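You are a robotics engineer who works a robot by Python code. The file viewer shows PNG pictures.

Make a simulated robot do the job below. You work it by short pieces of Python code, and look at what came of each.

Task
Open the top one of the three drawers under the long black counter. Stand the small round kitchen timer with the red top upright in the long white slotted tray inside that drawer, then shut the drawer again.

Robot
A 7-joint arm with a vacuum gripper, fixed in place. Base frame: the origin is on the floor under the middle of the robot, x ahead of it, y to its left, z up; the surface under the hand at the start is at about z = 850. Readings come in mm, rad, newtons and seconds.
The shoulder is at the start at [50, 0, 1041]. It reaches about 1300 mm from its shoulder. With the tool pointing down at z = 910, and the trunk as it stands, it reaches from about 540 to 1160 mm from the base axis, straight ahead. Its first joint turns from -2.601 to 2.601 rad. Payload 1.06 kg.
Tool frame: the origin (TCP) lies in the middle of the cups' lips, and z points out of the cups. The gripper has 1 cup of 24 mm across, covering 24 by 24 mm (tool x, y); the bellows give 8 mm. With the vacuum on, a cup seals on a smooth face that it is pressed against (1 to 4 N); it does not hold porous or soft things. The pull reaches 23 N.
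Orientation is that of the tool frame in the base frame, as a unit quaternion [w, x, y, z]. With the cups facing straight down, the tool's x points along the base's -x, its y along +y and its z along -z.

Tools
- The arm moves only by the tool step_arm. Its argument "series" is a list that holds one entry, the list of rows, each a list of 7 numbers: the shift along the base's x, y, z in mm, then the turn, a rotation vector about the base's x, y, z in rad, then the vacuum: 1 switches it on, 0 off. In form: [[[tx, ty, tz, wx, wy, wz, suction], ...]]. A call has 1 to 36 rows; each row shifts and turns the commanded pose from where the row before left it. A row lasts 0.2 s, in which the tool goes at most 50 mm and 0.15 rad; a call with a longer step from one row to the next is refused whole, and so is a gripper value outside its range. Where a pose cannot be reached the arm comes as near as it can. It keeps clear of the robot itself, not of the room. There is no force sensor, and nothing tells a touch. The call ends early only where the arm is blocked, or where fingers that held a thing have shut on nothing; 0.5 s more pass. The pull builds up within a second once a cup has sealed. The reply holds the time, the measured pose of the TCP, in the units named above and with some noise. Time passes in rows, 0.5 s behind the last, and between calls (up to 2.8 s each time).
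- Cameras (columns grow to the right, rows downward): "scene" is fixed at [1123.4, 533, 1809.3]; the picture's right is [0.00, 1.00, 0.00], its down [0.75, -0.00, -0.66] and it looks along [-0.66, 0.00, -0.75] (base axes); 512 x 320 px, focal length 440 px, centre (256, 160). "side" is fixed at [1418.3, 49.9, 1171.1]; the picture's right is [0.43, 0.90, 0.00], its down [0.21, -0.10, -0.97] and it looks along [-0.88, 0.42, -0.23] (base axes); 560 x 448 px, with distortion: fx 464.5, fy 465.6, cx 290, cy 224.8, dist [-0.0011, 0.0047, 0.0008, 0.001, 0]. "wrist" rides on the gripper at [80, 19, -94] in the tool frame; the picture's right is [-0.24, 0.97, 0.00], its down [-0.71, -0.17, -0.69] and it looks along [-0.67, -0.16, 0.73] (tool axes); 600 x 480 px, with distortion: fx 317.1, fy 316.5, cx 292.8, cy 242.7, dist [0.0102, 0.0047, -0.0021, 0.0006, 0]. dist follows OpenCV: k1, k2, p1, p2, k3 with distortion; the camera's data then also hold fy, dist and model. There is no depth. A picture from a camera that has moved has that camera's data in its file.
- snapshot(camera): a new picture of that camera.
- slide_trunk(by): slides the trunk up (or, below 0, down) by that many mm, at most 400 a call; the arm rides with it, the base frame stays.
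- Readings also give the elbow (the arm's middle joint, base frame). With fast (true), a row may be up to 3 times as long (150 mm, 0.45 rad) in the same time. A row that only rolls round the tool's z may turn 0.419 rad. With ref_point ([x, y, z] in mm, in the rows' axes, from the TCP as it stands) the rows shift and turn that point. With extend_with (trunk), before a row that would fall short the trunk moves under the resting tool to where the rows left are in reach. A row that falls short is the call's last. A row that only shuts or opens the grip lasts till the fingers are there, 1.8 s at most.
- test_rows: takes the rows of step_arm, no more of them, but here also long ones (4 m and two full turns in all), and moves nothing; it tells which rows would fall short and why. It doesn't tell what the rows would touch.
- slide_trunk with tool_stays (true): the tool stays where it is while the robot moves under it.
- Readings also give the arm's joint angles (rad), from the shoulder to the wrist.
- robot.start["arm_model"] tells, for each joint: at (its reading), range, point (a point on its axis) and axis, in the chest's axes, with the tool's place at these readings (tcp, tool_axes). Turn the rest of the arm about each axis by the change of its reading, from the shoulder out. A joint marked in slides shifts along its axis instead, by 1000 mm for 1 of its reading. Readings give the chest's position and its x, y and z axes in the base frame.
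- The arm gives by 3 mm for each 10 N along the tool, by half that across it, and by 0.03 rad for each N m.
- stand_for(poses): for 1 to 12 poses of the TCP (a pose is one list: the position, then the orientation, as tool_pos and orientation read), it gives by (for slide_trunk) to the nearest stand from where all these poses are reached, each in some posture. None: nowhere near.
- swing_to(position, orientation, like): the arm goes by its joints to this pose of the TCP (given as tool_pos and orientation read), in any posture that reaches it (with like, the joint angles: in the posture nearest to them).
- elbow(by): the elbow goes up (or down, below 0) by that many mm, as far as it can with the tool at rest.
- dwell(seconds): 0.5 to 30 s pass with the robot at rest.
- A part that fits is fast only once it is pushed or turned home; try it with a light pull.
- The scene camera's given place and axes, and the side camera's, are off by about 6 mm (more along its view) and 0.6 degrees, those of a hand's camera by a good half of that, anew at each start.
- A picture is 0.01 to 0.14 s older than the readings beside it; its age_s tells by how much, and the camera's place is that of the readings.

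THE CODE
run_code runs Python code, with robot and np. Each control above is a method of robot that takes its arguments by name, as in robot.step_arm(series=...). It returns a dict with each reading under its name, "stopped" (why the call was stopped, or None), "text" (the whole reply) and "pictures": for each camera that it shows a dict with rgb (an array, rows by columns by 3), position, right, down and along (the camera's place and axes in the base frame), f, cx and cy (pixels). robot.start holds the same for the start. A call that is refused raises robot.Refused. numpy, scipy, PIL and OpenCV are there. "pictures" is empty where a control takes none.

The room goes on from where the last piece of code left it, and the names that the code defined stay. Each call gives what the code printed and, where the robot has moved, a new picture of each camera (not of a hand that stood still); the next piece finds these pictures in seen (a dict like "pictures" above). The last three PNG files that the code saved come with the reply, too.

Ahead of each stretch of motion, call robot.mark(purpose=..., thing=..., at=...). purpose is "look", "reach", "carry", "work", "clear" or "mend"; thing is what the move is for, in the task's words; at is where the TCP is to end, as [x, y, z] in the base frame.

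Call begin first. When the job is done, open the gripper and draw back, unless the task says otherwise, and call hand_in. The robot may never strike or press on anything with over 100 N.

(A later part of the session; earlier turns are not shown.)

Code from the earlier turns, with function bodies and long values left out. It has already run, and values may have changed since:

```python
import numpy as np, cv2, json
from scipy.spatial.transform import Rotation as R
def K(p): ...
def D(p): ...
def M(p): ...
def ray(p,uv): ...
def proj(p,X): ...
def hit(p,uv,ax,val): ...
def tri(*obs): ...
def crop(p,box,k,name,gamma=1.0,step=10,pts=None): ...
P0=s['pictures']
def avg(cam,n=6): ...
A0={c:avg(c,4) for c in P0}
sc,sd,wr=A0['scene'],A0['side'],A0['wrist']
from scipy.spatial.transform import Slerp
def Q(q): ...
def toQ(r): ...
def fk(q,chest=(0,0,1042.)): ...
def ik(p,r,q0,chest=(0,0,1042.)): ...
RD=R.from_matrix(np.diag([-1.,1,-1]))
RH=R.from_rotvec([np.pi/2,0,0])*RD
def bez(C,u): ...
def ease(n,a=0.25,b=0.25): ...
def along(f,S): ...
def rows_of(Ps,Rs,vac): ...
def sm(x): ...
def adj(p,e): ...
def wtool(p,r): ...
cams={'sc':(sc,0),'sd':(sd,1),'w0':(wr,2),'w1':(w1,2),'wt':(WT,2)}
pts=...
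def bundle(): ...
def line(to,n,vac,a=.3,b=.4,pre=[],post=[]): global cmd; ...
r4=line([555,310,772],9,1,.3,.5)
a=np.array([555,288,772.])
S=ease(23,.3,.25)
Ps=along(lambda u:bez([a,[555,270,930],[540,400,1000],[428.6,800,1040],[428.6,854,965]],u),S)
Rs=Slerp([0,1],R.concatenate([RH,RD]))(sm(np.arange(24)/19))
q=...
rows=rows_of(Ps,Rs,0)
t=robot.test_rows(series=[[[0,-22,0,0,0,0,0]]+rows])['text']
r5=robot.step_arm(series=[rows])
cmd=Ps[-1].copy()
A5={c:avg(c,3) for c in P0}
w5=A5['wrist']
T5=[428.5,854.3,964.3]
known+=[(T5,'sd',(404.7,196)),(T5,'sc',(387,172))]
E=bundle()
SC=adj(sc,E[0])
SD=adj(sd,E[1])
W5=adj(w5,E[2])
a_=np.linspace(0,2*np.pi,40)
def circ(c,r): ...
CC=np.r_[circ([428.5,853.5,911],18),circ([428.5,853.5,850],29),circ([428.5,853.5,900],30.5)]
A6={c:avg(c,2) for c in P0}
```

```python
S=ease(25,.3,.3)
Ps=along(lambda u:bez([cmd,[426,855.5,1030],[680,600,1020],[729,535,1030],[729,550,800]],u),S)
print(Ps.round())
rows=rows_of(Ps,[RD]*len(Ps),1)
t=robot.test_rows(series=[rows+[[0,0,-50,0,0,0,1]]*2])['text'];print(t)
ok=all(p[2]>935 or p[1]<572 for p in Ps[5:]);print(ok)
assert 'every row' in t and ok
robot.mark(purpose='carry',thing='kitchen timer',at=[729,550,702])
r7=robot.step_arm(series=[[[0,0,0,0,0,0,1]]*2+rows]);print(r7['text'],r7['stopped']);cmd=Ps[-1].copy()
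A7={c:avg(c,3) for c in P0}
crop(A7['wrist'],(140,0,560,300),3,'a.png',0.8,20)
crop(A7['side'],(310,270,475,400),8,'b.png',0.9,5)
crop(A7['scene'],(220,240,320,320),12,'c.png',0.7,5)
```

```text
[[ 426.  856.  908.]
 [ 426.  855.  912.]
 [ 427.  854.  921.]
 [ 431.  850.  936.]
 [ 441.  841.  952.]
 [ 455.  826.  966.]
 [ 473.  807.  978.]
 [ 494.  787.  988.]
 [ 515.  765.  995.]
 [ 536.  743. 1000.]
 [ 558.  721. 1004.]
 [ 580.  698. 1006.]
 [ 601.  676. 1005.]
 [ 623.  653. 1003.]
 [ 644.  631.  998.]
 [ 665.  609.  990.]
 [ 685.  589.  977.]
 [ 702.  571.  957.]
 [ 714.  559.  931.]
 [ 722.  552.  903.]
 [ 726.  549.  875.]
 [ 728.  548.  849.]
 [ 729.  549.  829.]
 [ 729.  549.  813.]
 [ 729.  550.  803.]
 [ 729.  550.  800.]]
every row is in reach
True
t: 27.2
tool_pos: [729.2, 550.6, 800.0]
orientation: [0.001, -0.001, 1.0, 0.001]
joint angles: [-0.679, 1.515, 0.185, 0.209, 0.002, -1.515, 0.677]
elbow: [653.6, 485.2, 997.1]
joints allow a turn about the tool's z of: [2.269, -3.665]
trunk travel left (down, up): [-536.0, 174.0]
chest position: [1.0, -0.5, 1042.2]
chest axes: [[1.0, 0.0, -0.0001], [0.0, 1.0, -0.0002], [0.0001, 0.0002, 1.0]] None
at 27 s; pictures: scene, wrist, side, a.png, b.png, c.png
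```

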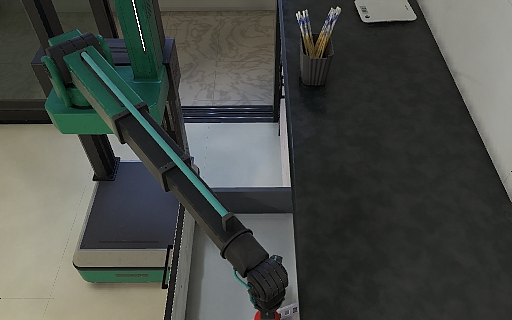

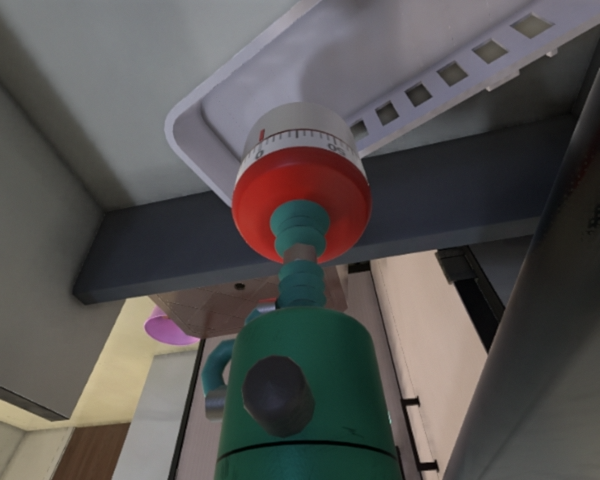

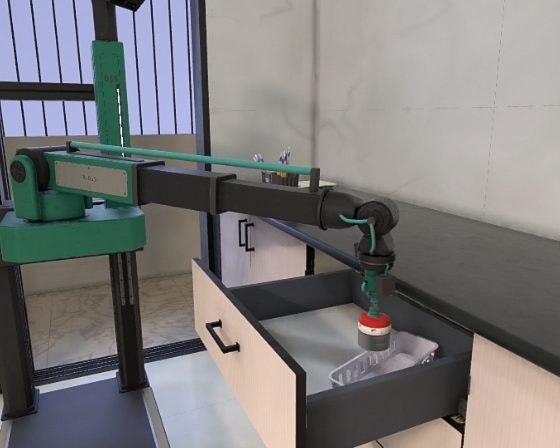

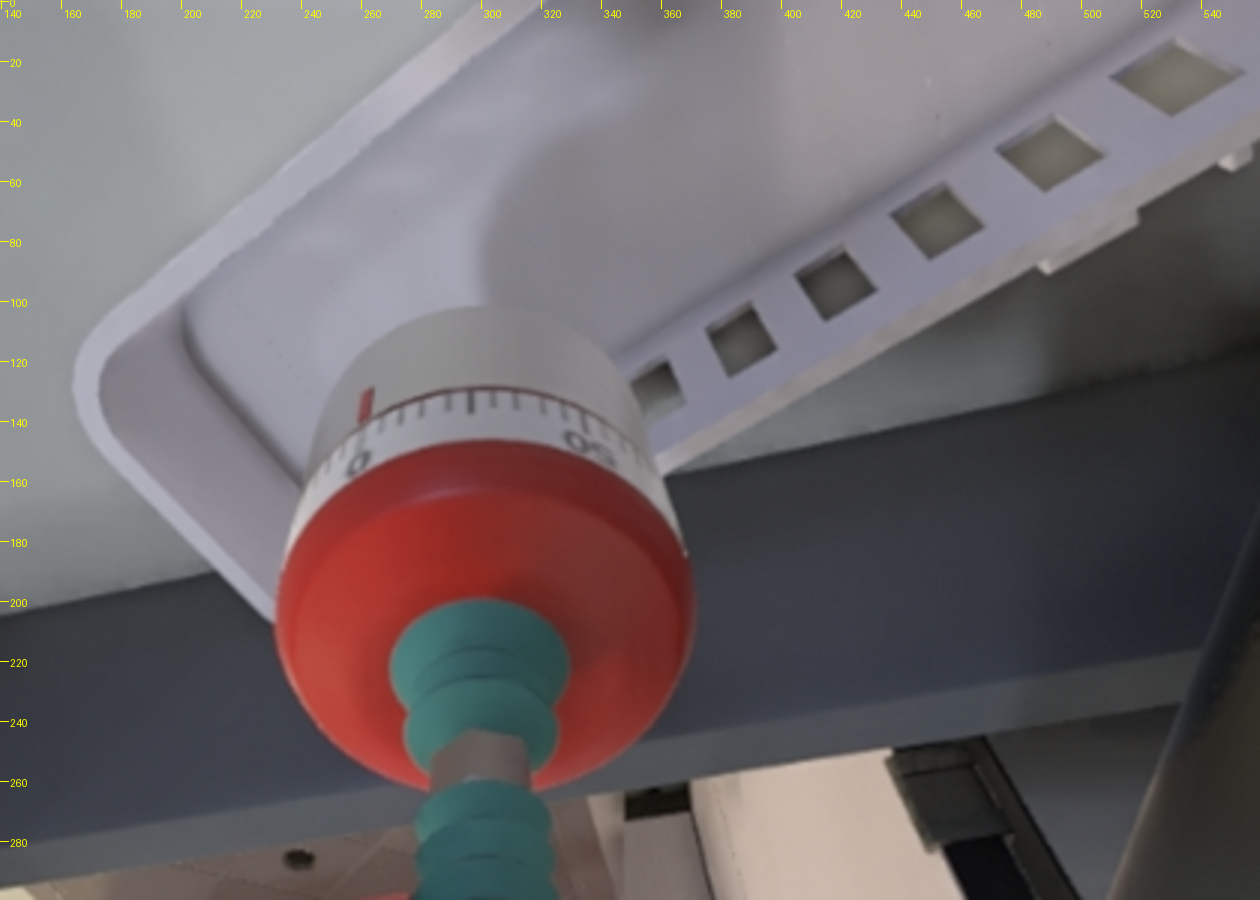

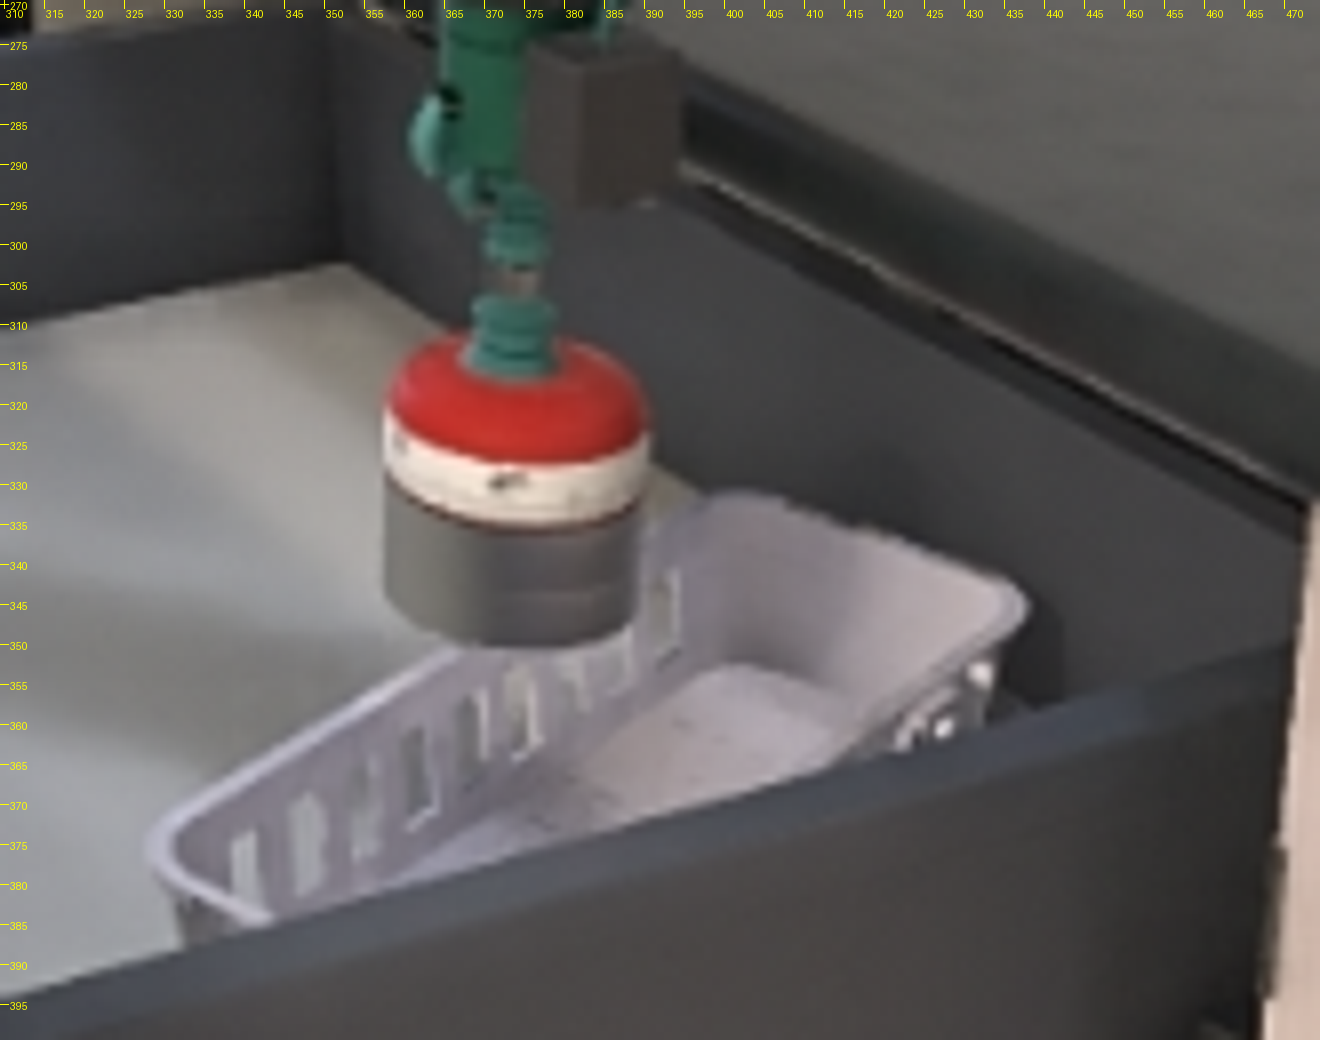

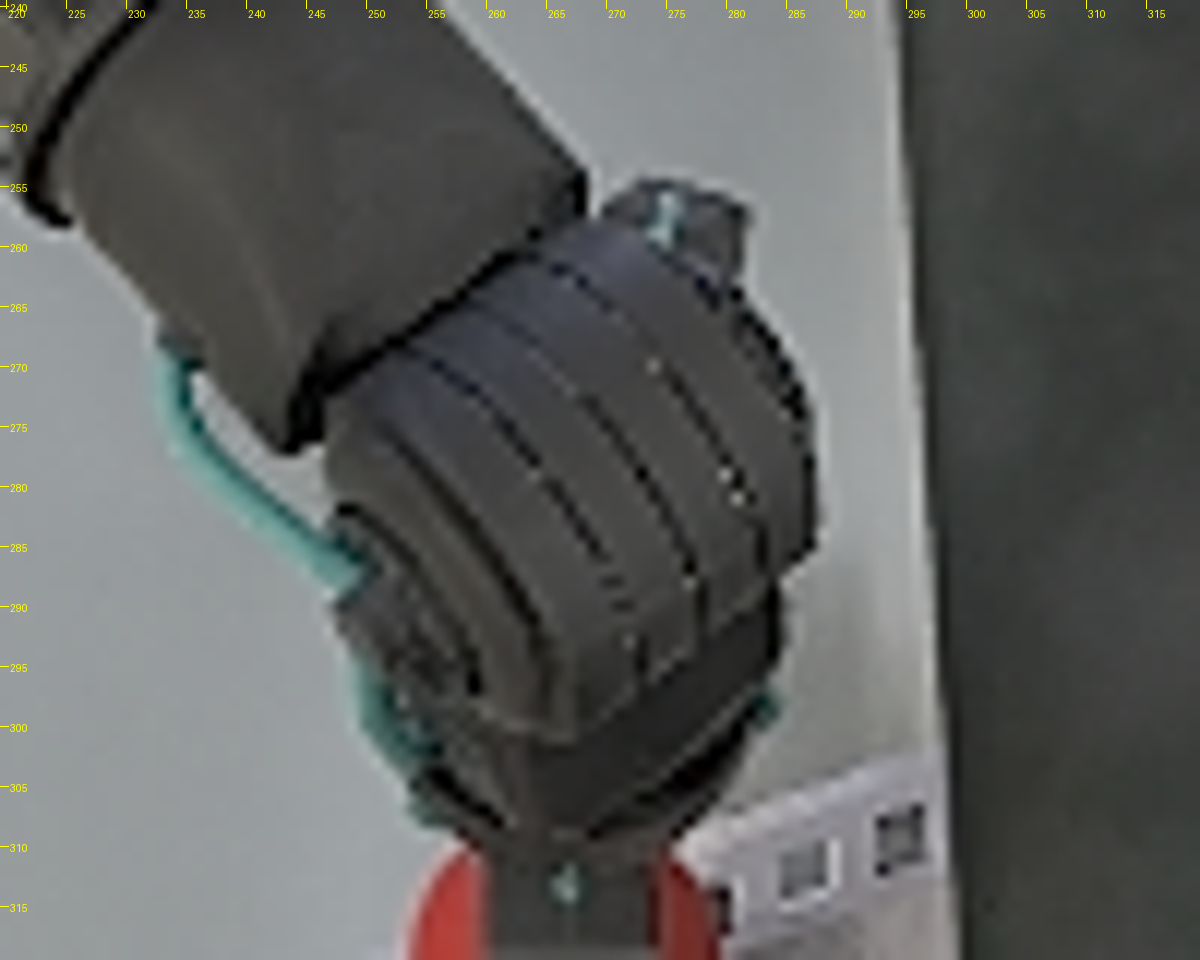

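```python
w7=A7['wrist'];W7=adj(w7,E[2]);print(w7['position'],proj(SD,[729,550.3,799.7]))
nn=np.array([.935,.353,0]);tt=np.array([-.353,.935,0])
def nt(C,us,z): return [(round(float(hit(C,u,2,z)@nn),1),round(float(hit(C,u,2,z)@tt),1)) for u in us]
for z in (680,684,688):
    print(z,'Lout',nt(W7,[(297,0),(180,99)],z),nt(SD,[(331,371),(396,332)],z),'Lin',nt(W7,[(320,0),(202,98)],z))
    print('   Rout',nt(W7,[(361,158),(484,87),(545,52)],z),nt(SD,[(437.5,348),(414,365)],z),'Rin',nt(W7,[(360,151),(480,83)],z),'end',nt(W7,[(180,157),(230,207)],z),nt(SD,[(341,385.5)],z))
for z in (636,640,644,648):
    print(z,'floor R',nt(W7,[(345,117),(520,3)],z),'floor L',nt(SD,[(360,378.5),(396,354.3)],z),'end',nt(W7,[(208,126),(238,160)],z),'far',nt(SD,[(412,355.3)],z), 'drawer floor',hit(W7,(450,140),2,z).round(1),hit(W7,(180,196),2,z).round(1),hit(SD,(330,306),2,z).round(1),hit(SC,(260,212.7),2,z).round(1))
for z in (728,732,736): print(z,'side top in',hit(W7,(450,230),2,z).round(1),hit(W7,(180,273),2,z).round(1),hit(SD,(353,382),2,z).round(1),hit(SC,(260,191.5),2,z).round(1))
print('counter edge',hit(W7,(600,60),2,835),hit(W7,(487,355),2,835),hit(SC,(298.5,310),2,835))
print('me',cmd@nn,cmd@tt)
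CC=np.r_[circ([729,550.6,738],30),circ([729,550.6,788],31)]
crop(w7,(190,80,410,300),5,'a.png',0.8,10,proj(W7,CC))
crop(A7['side'],(345,295,405,360),14,'b.png',0.8,5,proj(SD,CC))
```

```text
[650.7 569.4 893.5] [[373.34907379 314.44300512]]
680 Lout [(827.4, 290.8), (827.5, 198.7)] [(820.2, 201.1), (820.2, 440.9)] Lin [(834.4, 301.1), (835.1, 211.1)]
   Rout [(932.8, 279.0), (931.6, 365.5), (931.4, 399.1)] [(926.2, 437.0), (926.0, 336.9)] Rin [(927.2, 280.8), (927.7, 363.9)] end [(856.3, 167.0), (912.1, 166.8)] [(865.9, 174.6)]
684 Lout [(827.0, 291.0), (827.1, 200.6)] [(824.4, 195.7), (824.4, 433.6)] Lin [(833.9, 301.1), (834.6, 212.8)]
   Rout [(930.4, 279.4), (929.3, 364.3), (929.2, 397.3)] [(929.6, 429.7), (929.3, 330.5)] Rin [(925.0, 281.2), (925.4, 362.8)] end [(855.4, 169.4), (910.2, 169.3)] [(869.8, 169.4)]
688 Lout [(826.7, 291.2), (826.8, 202.5)] [(828.7, 190.4), (828.6, 426.3)] Lin [(833.4, 301.1), (834.0, 214.5)]
   Rout [(928.1, 279.8), (927.0, 363.1), (926.9, 395.6)] [(933.0, 422.4), (932.7, 324.0)] Rin [(922.7, 281.6), (923.2, 361.6)] end [(854.5, 171.9), (908.2, 171.8)] [(873.6, 164.3)]
636 floor R [(917.2, 279.6), (915.6, 408.2)] floor L [(835.6, 279.5), (834.8, 421.5)] end [(859.7, 180.9), (897.6, 181.1)] far [(863.6, 443.3)] drawer floor [800.9 671.7 636. ] [800.4 417.2 636. ] [323.8 692.  636. ] [327.2 538.5 636. ]
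640 floor R [(915.5, 279.9), (913.9, 406.6)] floor L [(839.4, 274.0), (838.6, 414.9)] end [(858.9, 182.7), (896.3, 183.0)] far [(867.1, 436.6)] drawer floor [798.6 670.1 640. ] [798.1 419.5 640. ] [332.  687.2 640. ] [329.9 538.5 640. ]
644 floor R [(913.8, 280.2), (912.2, 404.9)] floor L [(843.2, 268.5), (842.4, 408.4)] end [(858.1, 184.5), (894.9, 184.8)] far [(870.7, 429.9)] drawer floor [796.2 668.5 644. ] [795.7 421.8 644. ] [340.2 682.4 644. ] [332.6 538.5 644. ]
648 floor R [(912.1, 280.6), (910.6, 403.3)] floor L [(847.0, 263.1), (846.2, 401.8)] end [(857.3, 186.4), (893.5, 186.6)] far [(874.3, 423.1)] drawer floor [793.9 666.9 648. ] [793.4 424.1 648. ] [348.3 677.6 648. ] [335.3 538.5 648. ]
728 side top in [817.7 641.9 728. ] [815.6 435.  728. ] [813.6 452.5 728. ] [311.2 538.6 728. ]
732 side top in [813.7 640.2 732. ] [811.7 438.2 732. ] [819.1 448.8 732. ] [314.2 538.6 732. ]
736 side top in [809.7 638.4 736. ] [807.7 441.3 736. ] [824.5 445.2 736. ] [317.2 538.5 736. ]
counter edge [675.89522613 615.70936862 835.        ] [785.12372542 616.03965839 835.        ] [728.00396901 623.23698103 835.        ]
me 875.765 256.91300000000007
at 27 s; pictures: a.png, b.png
```

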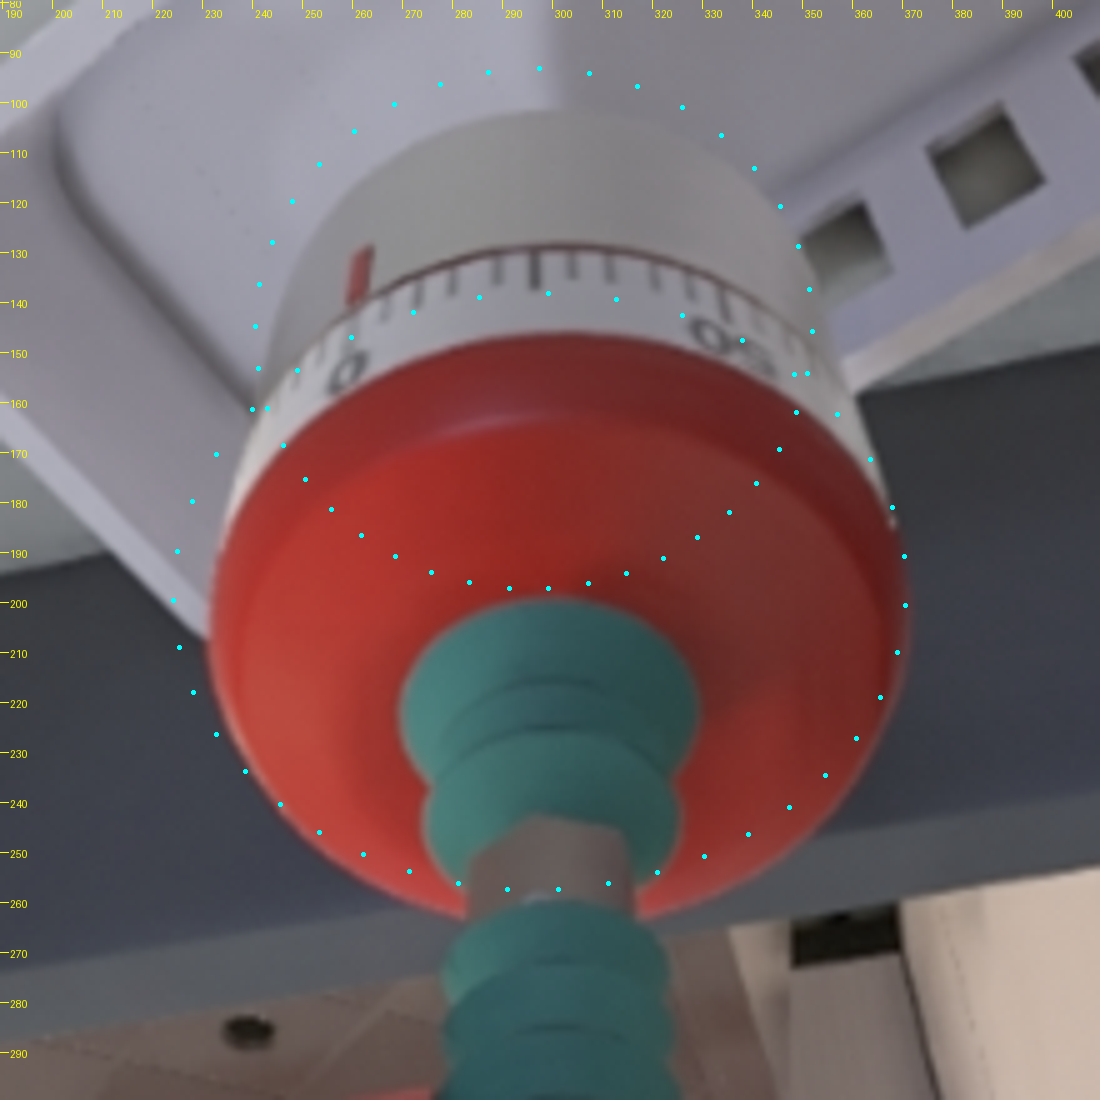

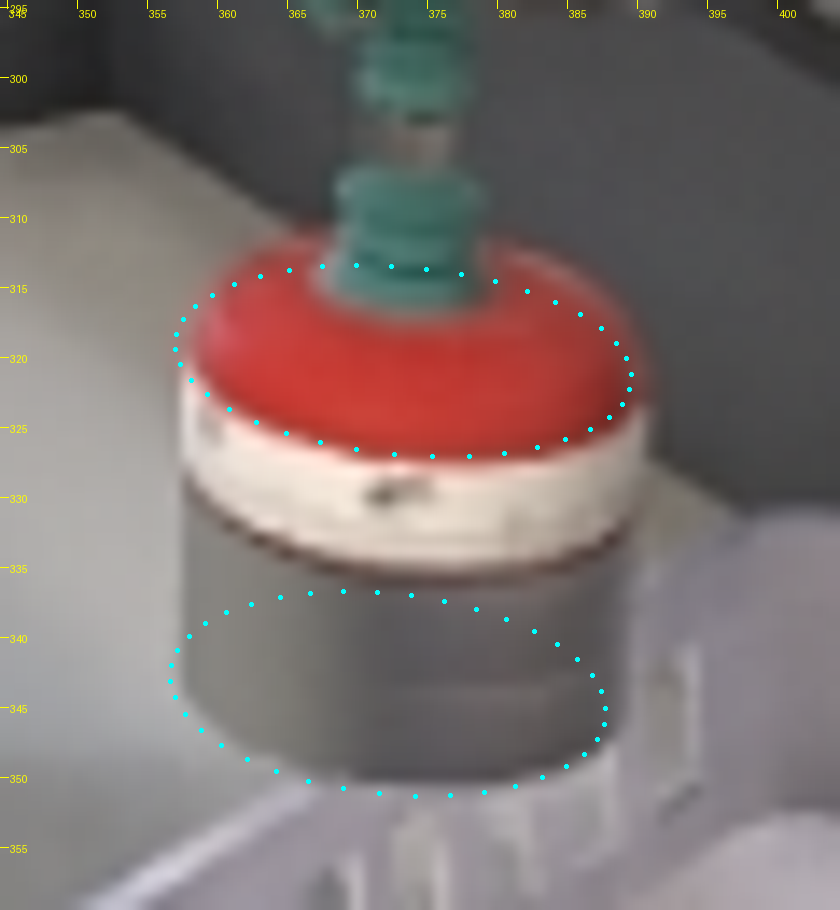

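```python
robot.mark(purpose='carry',thing='kitchen timer',at=[729,550,699.5])
r8=line([729,550,699.5],11,1,.2,.7)
A8={c:avg(c,3) for c in P0}
print(A8['wrist']['position'])
crop(A8['wrist'],(100,0,560,340),3,'a.png',0.8,20)
crop(A8['side'],(310,300,475,400),8,'b.png',0.9,5,proj(SD,[[729,550,699.5]]))
```

```text
t: 29.4
tool_pos: [728.1, 550.2, 701.0]
orientation: [0.001, -0.001, 1.0, 0.002]
joint angles: [-0.681, 1.405, 0.19, 0.215, 0.002, -1.401, 0.677]
elbow: [653.1, 485.9, 909.7]
joints allow a turn about the tool's z of: [2.269, -3.665]
trunk travel left (down, up): [-536.0, 174.0]
chest position: [0.6, -0.8, 1042.3]
chest axes: [[1.0, 0.0, 0.0003], [0.0, 1.0, 0.0001], [-0.0003, -0.0001, 1.0]] None
[649.7 568.9 795.7]
at 29 s; pictures: scene, wrist, side, a.png, b.png
```

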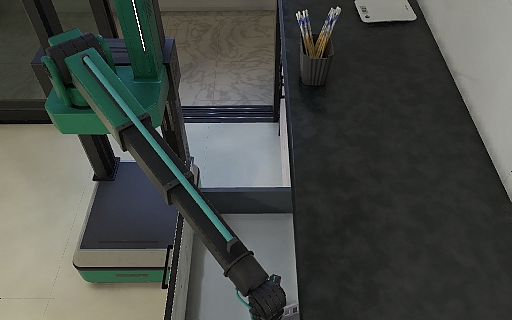

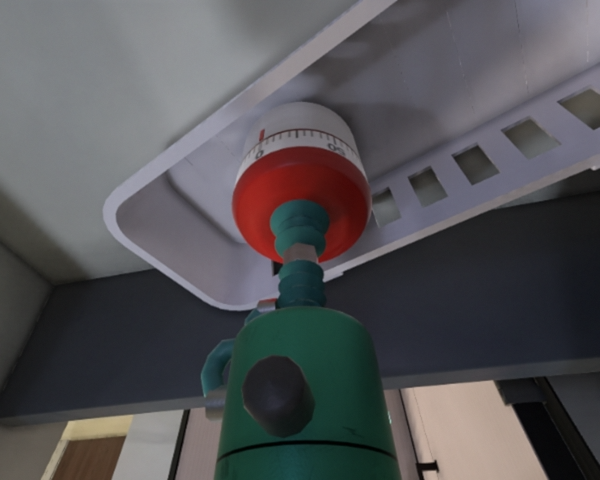

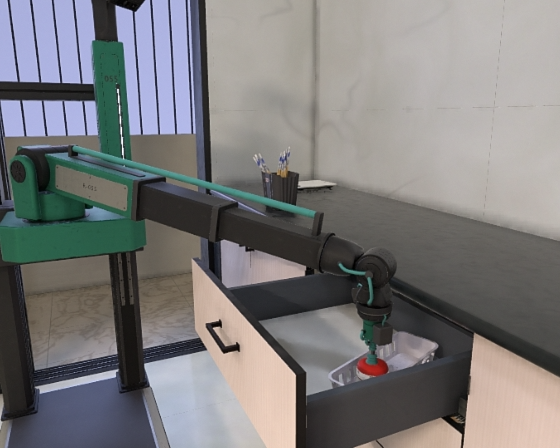

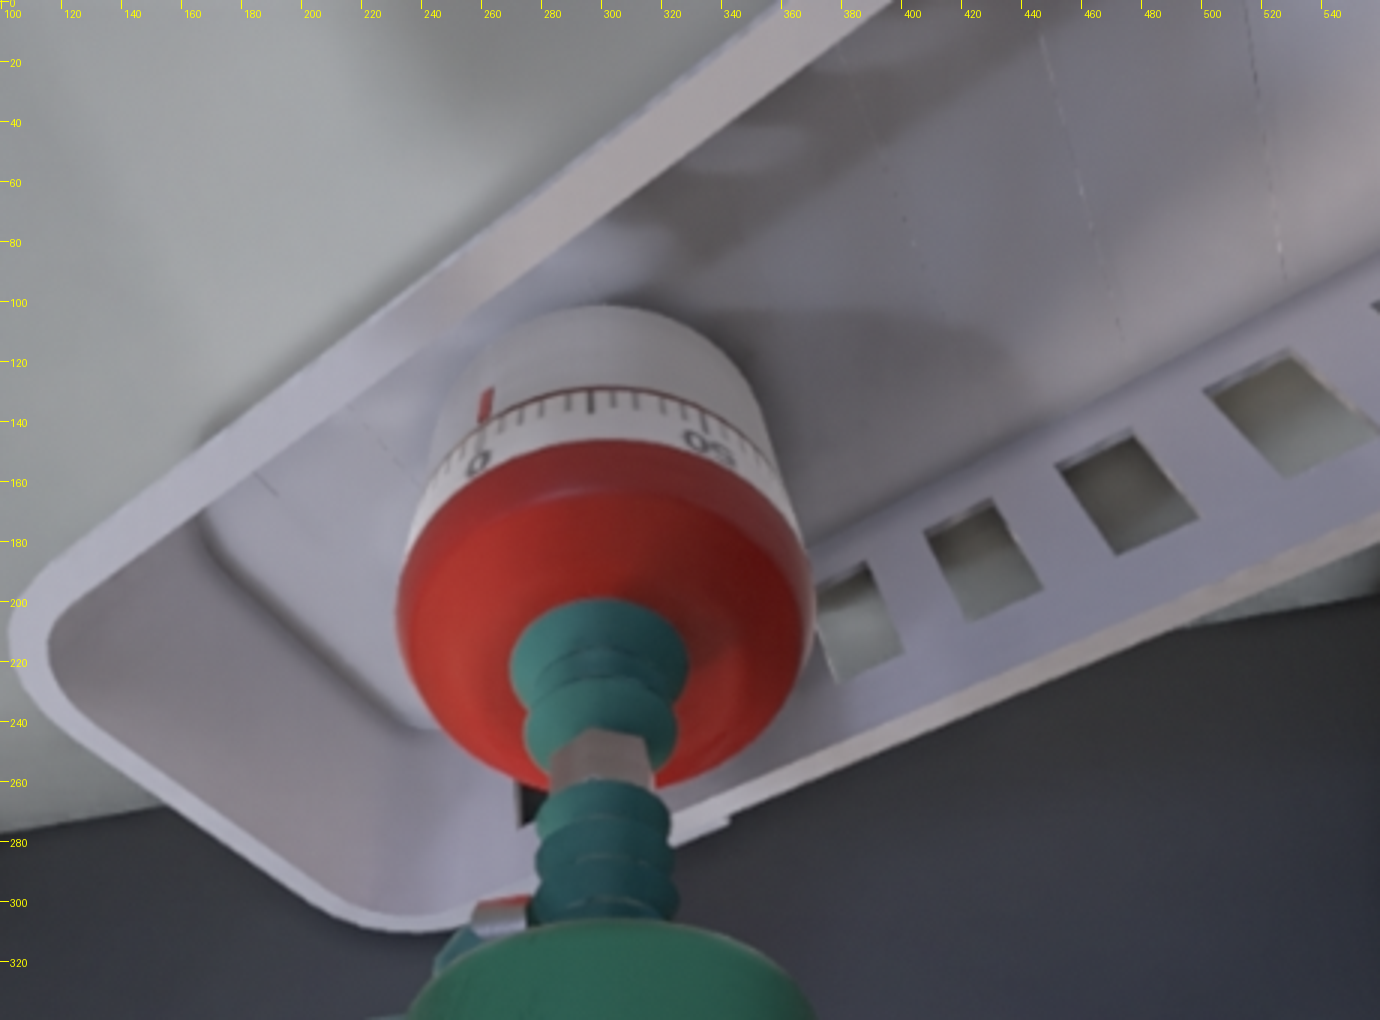

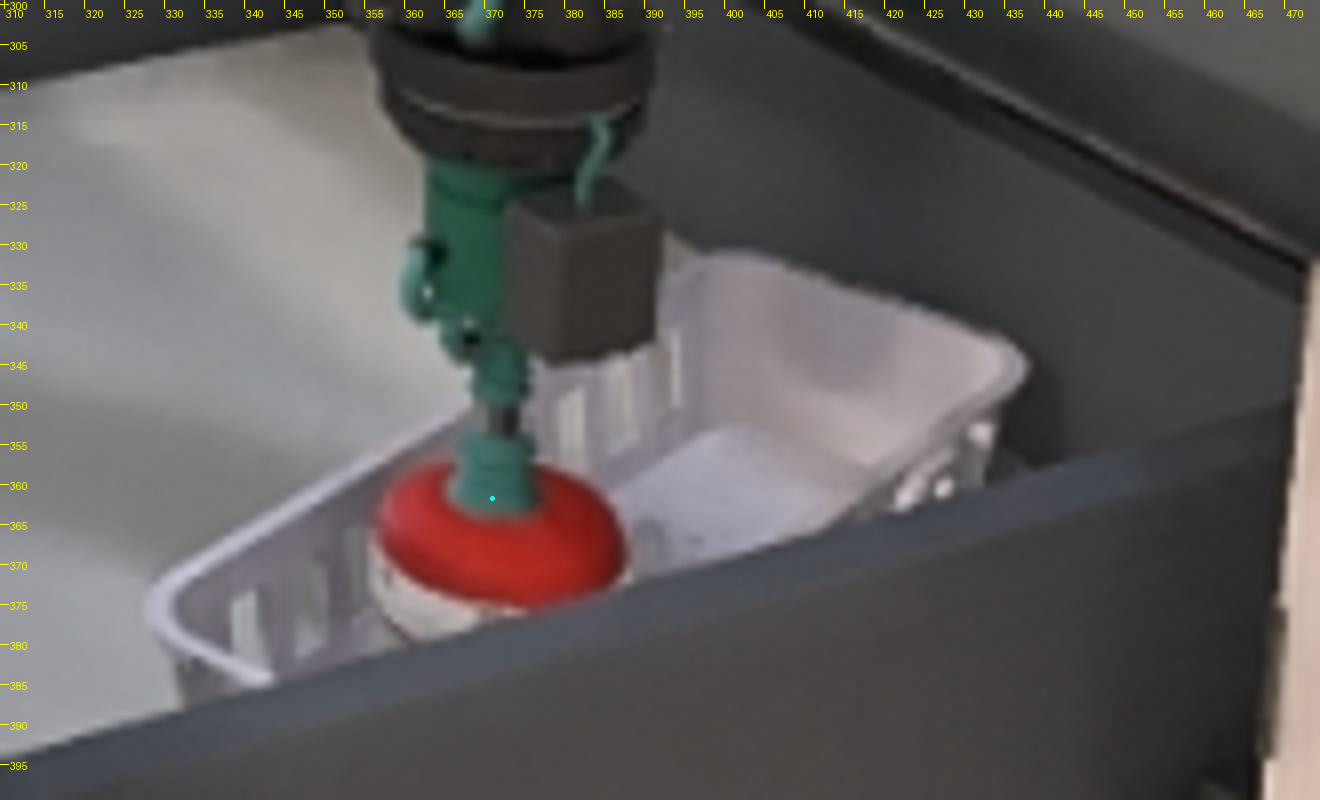

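```python
robot.mark(purpose='clear',thing='kitchen timer',at=[729,550,765])
r9=line([729,550,765],5,0,.5,.3,pre=[[0]*7]*3)
A9={c:avg(c,2) for c in P0}
crop(A9['side'],(310,300,475,400),8,'b.png',0.9,5)
S=ease(22,.25,.3)
Ps=along(lambda u:bez([cmd,[729,545,930],[640,330,960],[590,235,900],[590,265,772],[590,295,772]],u),S)
Rs=Slerp([0,1],R.concatenate([RD,RH]))(sm((np.arange(23)-1)/19))
q=np.array(r9['joint angles'])
for p,r_ in zip(Ps,Rs):
    q=ik(p,r_,q); print(p.round(),fk(q)[2][5].round(),q.round(2))
rows=rows_of(Ps,Rs,0)
print(np.linalg.norm(np.array(rows)[:,:3],axis=1).max(),np.linalg.norm(np.array(rows)[:,3:6],axis=1).max())
print(robot.test_rows(series=[rows+[[0,180,0,0,0,0,0]]*2])['text'])
```

```text
t: 31.8
tool_pos: [729.0, 549.9, 764.7]
orientation: [0.001, -0.001, 1.0, 0.002]
joint angles: [-0.681, 1.475, 0.187, 0.209, 0.002, -1.473, 0.677]
elbow: [652.0, 486.6, 966.6]
joints allow a turn about the tool's z of: [2.269, -3.665]
trunk travel left (down, up): [-536.0, 174.0]
chest position: [0.8, -0.6, 1042.2]
chest axes: [[1.0, 0.0, 0.0001], [0.0, 1.0, -0.0001], [-0.0001, 0.0001, 1.0]] None
[729. 550. 765.] [729. 550. 958.] [-0.68  1.47  0.19  0.21 -0.   -1.47  0.68]
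[729. 550. 769.] [729. 550. 962.] [-0.68  1.48  0.19  0.21 -0.   -1.48  0.68]
[729. 549. 780.] [729. 546. 973.] [-0.68  1.49  0.19  0.21  0.01 -1.48  0.68]
[727. 545. 798.] [727. 536. 990.] [-0.67  1.51  0.18  0.2   0.04 -1.48  0.67]
[725. 538. 819.] [ 725.  518. 1011.] [-0.65  1.53  0.17  0.2   0.08 -1.47  0.65]
[720. 525. 841.] [ 720.  491. 1031.] [-0.63  1.56  0.16  0.19  0.15 -1.45  0.62]
[712. 508. 861.] [ 712.  457. 1047.] [-0.6   1.58  0.15  0.17  0.22 -1.43  0.59]
[704. 488. 877.] [ 704.  418. 1057.] [-0.57  1.59  0.14  0.16  0.32 -1.39  0.54]
[695. 466. 890.] [ 695.  376. 1061.] [-0.53  1.6   0.12  0.14  0.42 -1.36  0.49]
[684. 442. 899.] [ 684.  333. 1058.] [-0.48  1.59  0.11  0.13  0.54 -1.32  0.42]
[674. 418. 905.] [ 674.  290. 1050.] [-0.44  1.58  0.09  0.11  0.67 -1.3   0.34]
[662. 393. 907.] [ 662.  249. 1035.] [-0.39  1.56  0.08  0.1   0.81 -1.28  0.25]
[651. 369. 906.] [ 651.  210. 1015.] [-0.34  1.53  0.07  0.09  0.95 -1.27  0.16]
[639. 345. 901.] [639. 174. 990.] [-0.29  1.49  0.06  0.08  1.09 -1.28  0.06]
[628. 322. 891.] [628. 142. 961.] [-0.24  1.44  0.05  0.07  1.22 -1.3  -0.04]
[617. 302. 877.] [617. 116. 928.] [-0.2   1.38  0.04  0.07  1.34 -1.33 -0.14]
[607. 286. 857.] [607.  96. 892.] [-0.17  1.31  0.04  0.06  1.44 -1.36 -0.23]
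[599. 276. 834.] [599.  84. 855.] [-0.15  1.25  0.04  0.06  1.52 -1.39 -0.31]
[594. 274. 811.] [594.  81. 821.] [-0.15  1.19  0.05  0.07  1.58 -1.42 -0.38]
[591. 277. 792.] [591.  84. 794.] [-0.15  1.15  0.05  0.07  1.62 -1.42 -0.43]
[590. 284. 778.] [590.  91. 778.] [-0.17  1.12  0.05  0.08  1.64 -1.42 -0.45]
[590. 292. 773.] [590.  99. 772.] [-0.18  1.11  0.05  0.08  1.65 -1.41 -0.46]
[590. 295. 772.] [590. 102. 772.] [-0.19  1.11  0.06  0.08  1.65 -1.4  -0.46]
27.21155472653551 0.12389573010585188
every row is in reach
at 32 s; pictures: scene, wrist, side, b.png
```

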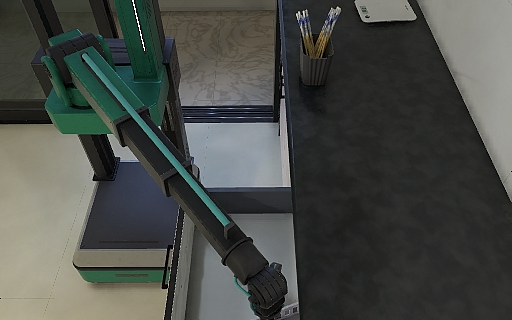

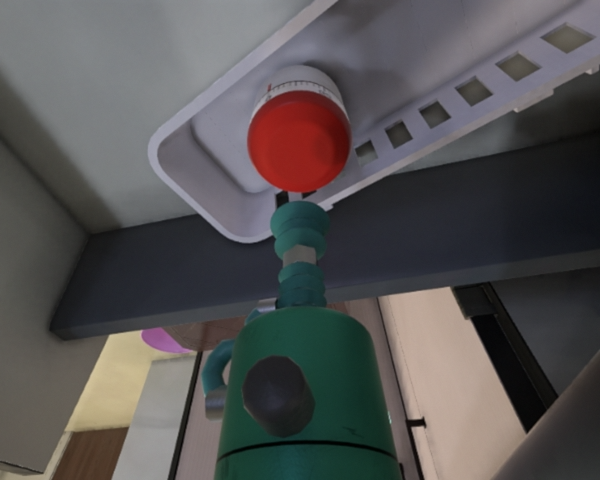

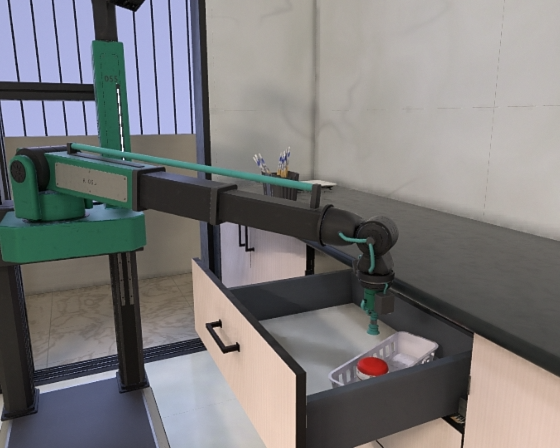

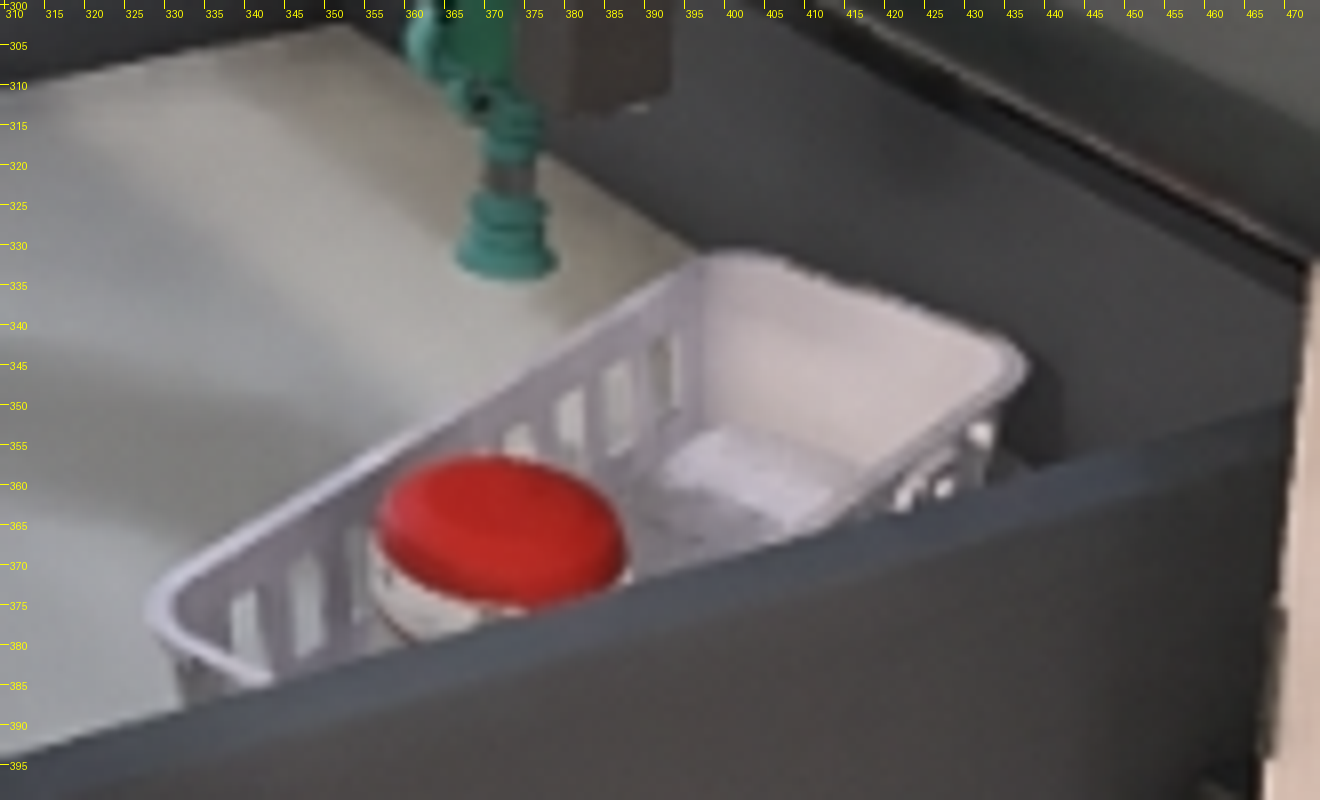

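```python
robot.mark(purpose='reach',thing='top drawer',at=[590,295,772])
r10=robot.step_arm(series=[rows]);print(r10['text'],r10['stopped']);cmd=Ps[-1].copy()
assert r10['stopped'] is None and np.linalg.norm(np.array(r10['tool_pos'])-cmd)<5
crop(avg('side',1),(150,220,500,448),3,'a.png',0.8,20)
robot.mark(purpose='work',thing='top drawer',at=[590,652.5,772])
r11=line([590,652.5,772],25,0,.35,.45)
A11={c:avg(c,3) for c in P0}
crop(A11['side'],(290,200,490,448),5,'b.png',0.8)
```

```text
t: 36.5
tool_pos: [589.4, 296.2, 771.6]
orientation: [-0.001, -0.002, 0.706, 0.708]
joint angles: [-0.188, 1.114, 0.056, 0.077, 1.656, -1.407, -0.466]
elbow: [502.3, 85.5, 816.8]
joints allow a turn about the tool's z of: [3.491, -2.443]
trunk travel left (down, up): [-536.0, 174.0]
chest position: [0.9, -0.6, 1042.2]
chest axes: [[1.0, 0.0, 0.0], [0.0, 1.0, -0.0001], [0.0, 0.0001, 1.0]] None
t: 41.8
tool_pos: [591.2, 651.8, 772.8]
orientation: [-0.001, -0.002, 0.706, 0.708]
joint angles: [-0.703, 1.208, 0.131, 0.148, 1.866, -0.927, -0.466]
elbow: [518.0, 397.4, 806.1]
joints allow a turn about the tool's z of: [3.491, -2.443]
trunk travel left (down, up): [-536.0, 174.0]
chest position: [0.9, -0.6, 1042.2]
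chest axes: [[1.0, 0.0001, 0.0], [-0.0001, 1.0, -0.0001], [0.0, 0.0001, 1.0]] None
at 42 s; pictures: scene, wrist, side, a.png, b.png
```

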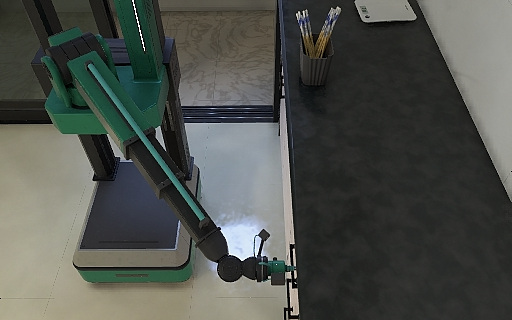

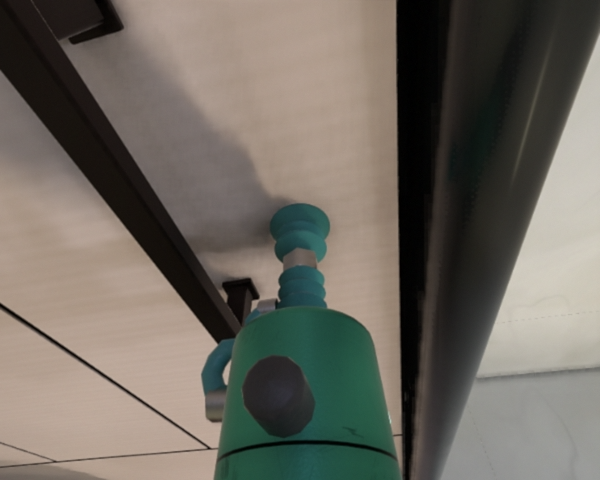

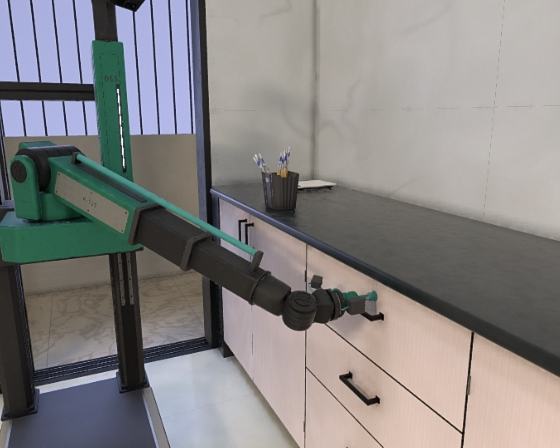

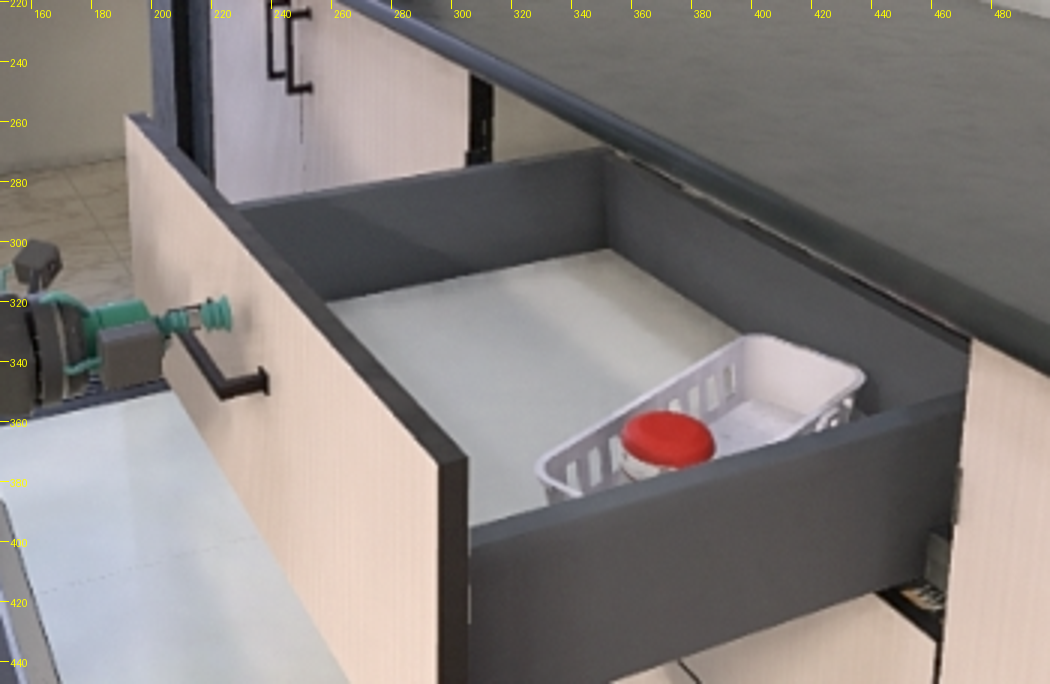

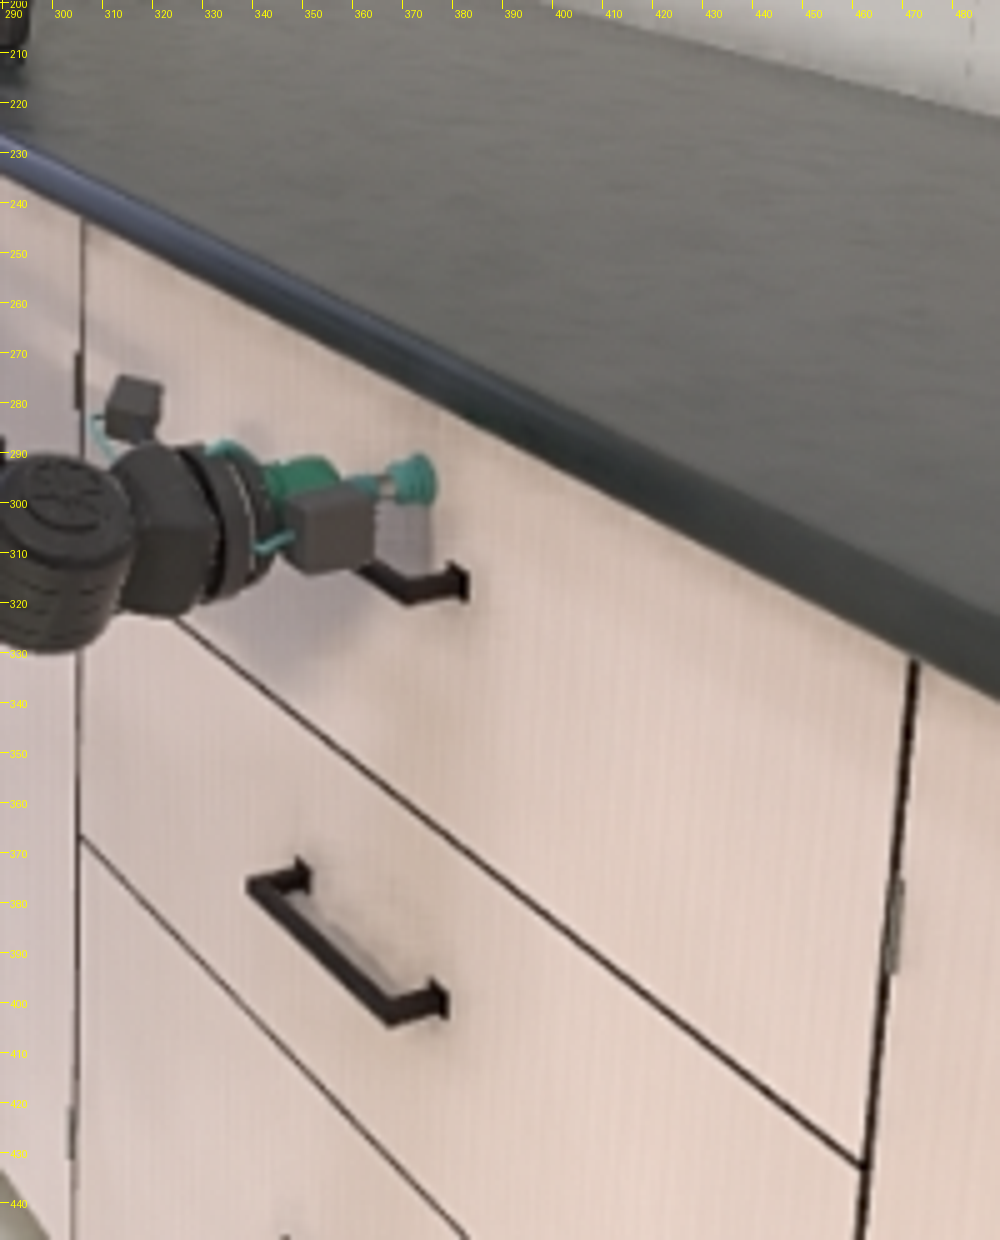

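```python
robot.mark(purpose='clear',thing='top drawer',at=[590,510,772])
r12=line([590,510,772],8,0,.4,.4)
A12={c:avg(c,3) for c in P0}
def cen(p,box):
    x0,y0,x1,y1=box;g=p['rgb'][y0:y1,x0:x1].mean(2);g=g/np.median(g);w=np.clip(0.7-g,0,None)
    Y,X=np.mgrid[y0:y1,x0:x1];return (w*X).sum()/w.sum(),(w*Y).sum()/w.sum()
print(cen(A0['side'],(338,292,388,324)),cen(A12['side'],(338,292,388,324)))
crop(A12['side'],(290,200,490,448),4,'b.png',0.8)
```

```text
t: 43.8
tool_pos: [590.4, 510.3, 770.5]
orientation: [-0.001, -0.002, 0.706, 0.708]
joint angles: [-0.531, 1.162, 0.093, 0.11, 1.801, -1.093, -0.468]
elbow: [512.3, 267.6, 811.0]
joints allow a turn about the tool's z of: [3.491, -2.443]
trunk travel left (down, up): [-536.0, 174.0]
chest position: [0.8, -0.6, 1042.2]
chest axes: [[1.0, 0.0, 0.0001], [0.0, 1.0, -0.0001], [-0.0001, 0.0001, 1.0]] None
(np.float64(361.1379993107264), np.float64(309.11397706910816)) (np.float64(361.1208500434118), np.float64(309.130800292168))
at 44 s; pictures: scene, wrist, side, b.png
```

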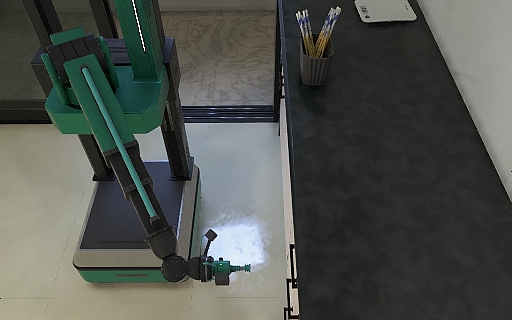

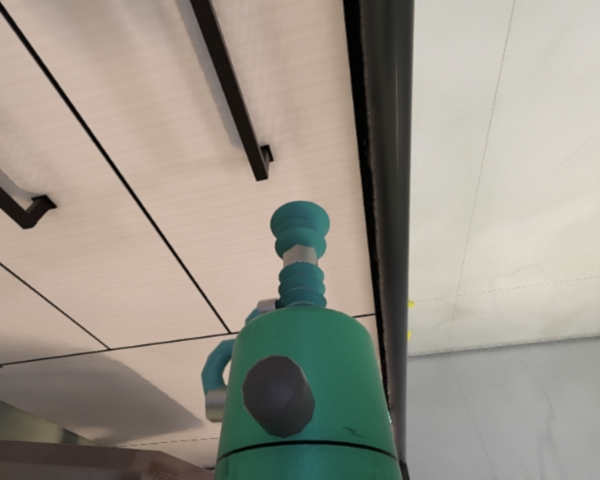

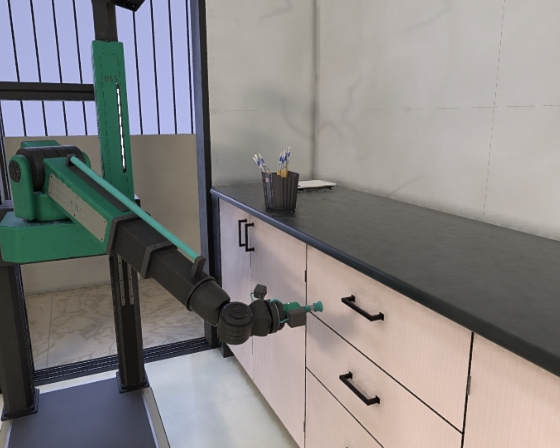

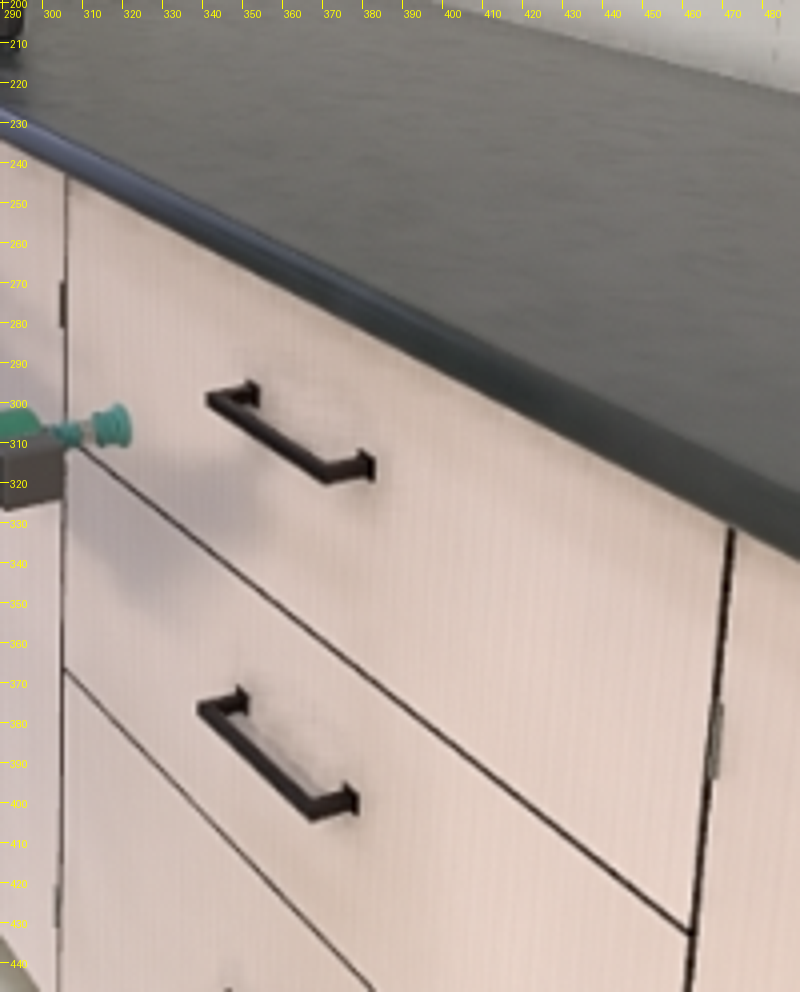

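Request:
hand_in()

```text
Handed in.
```

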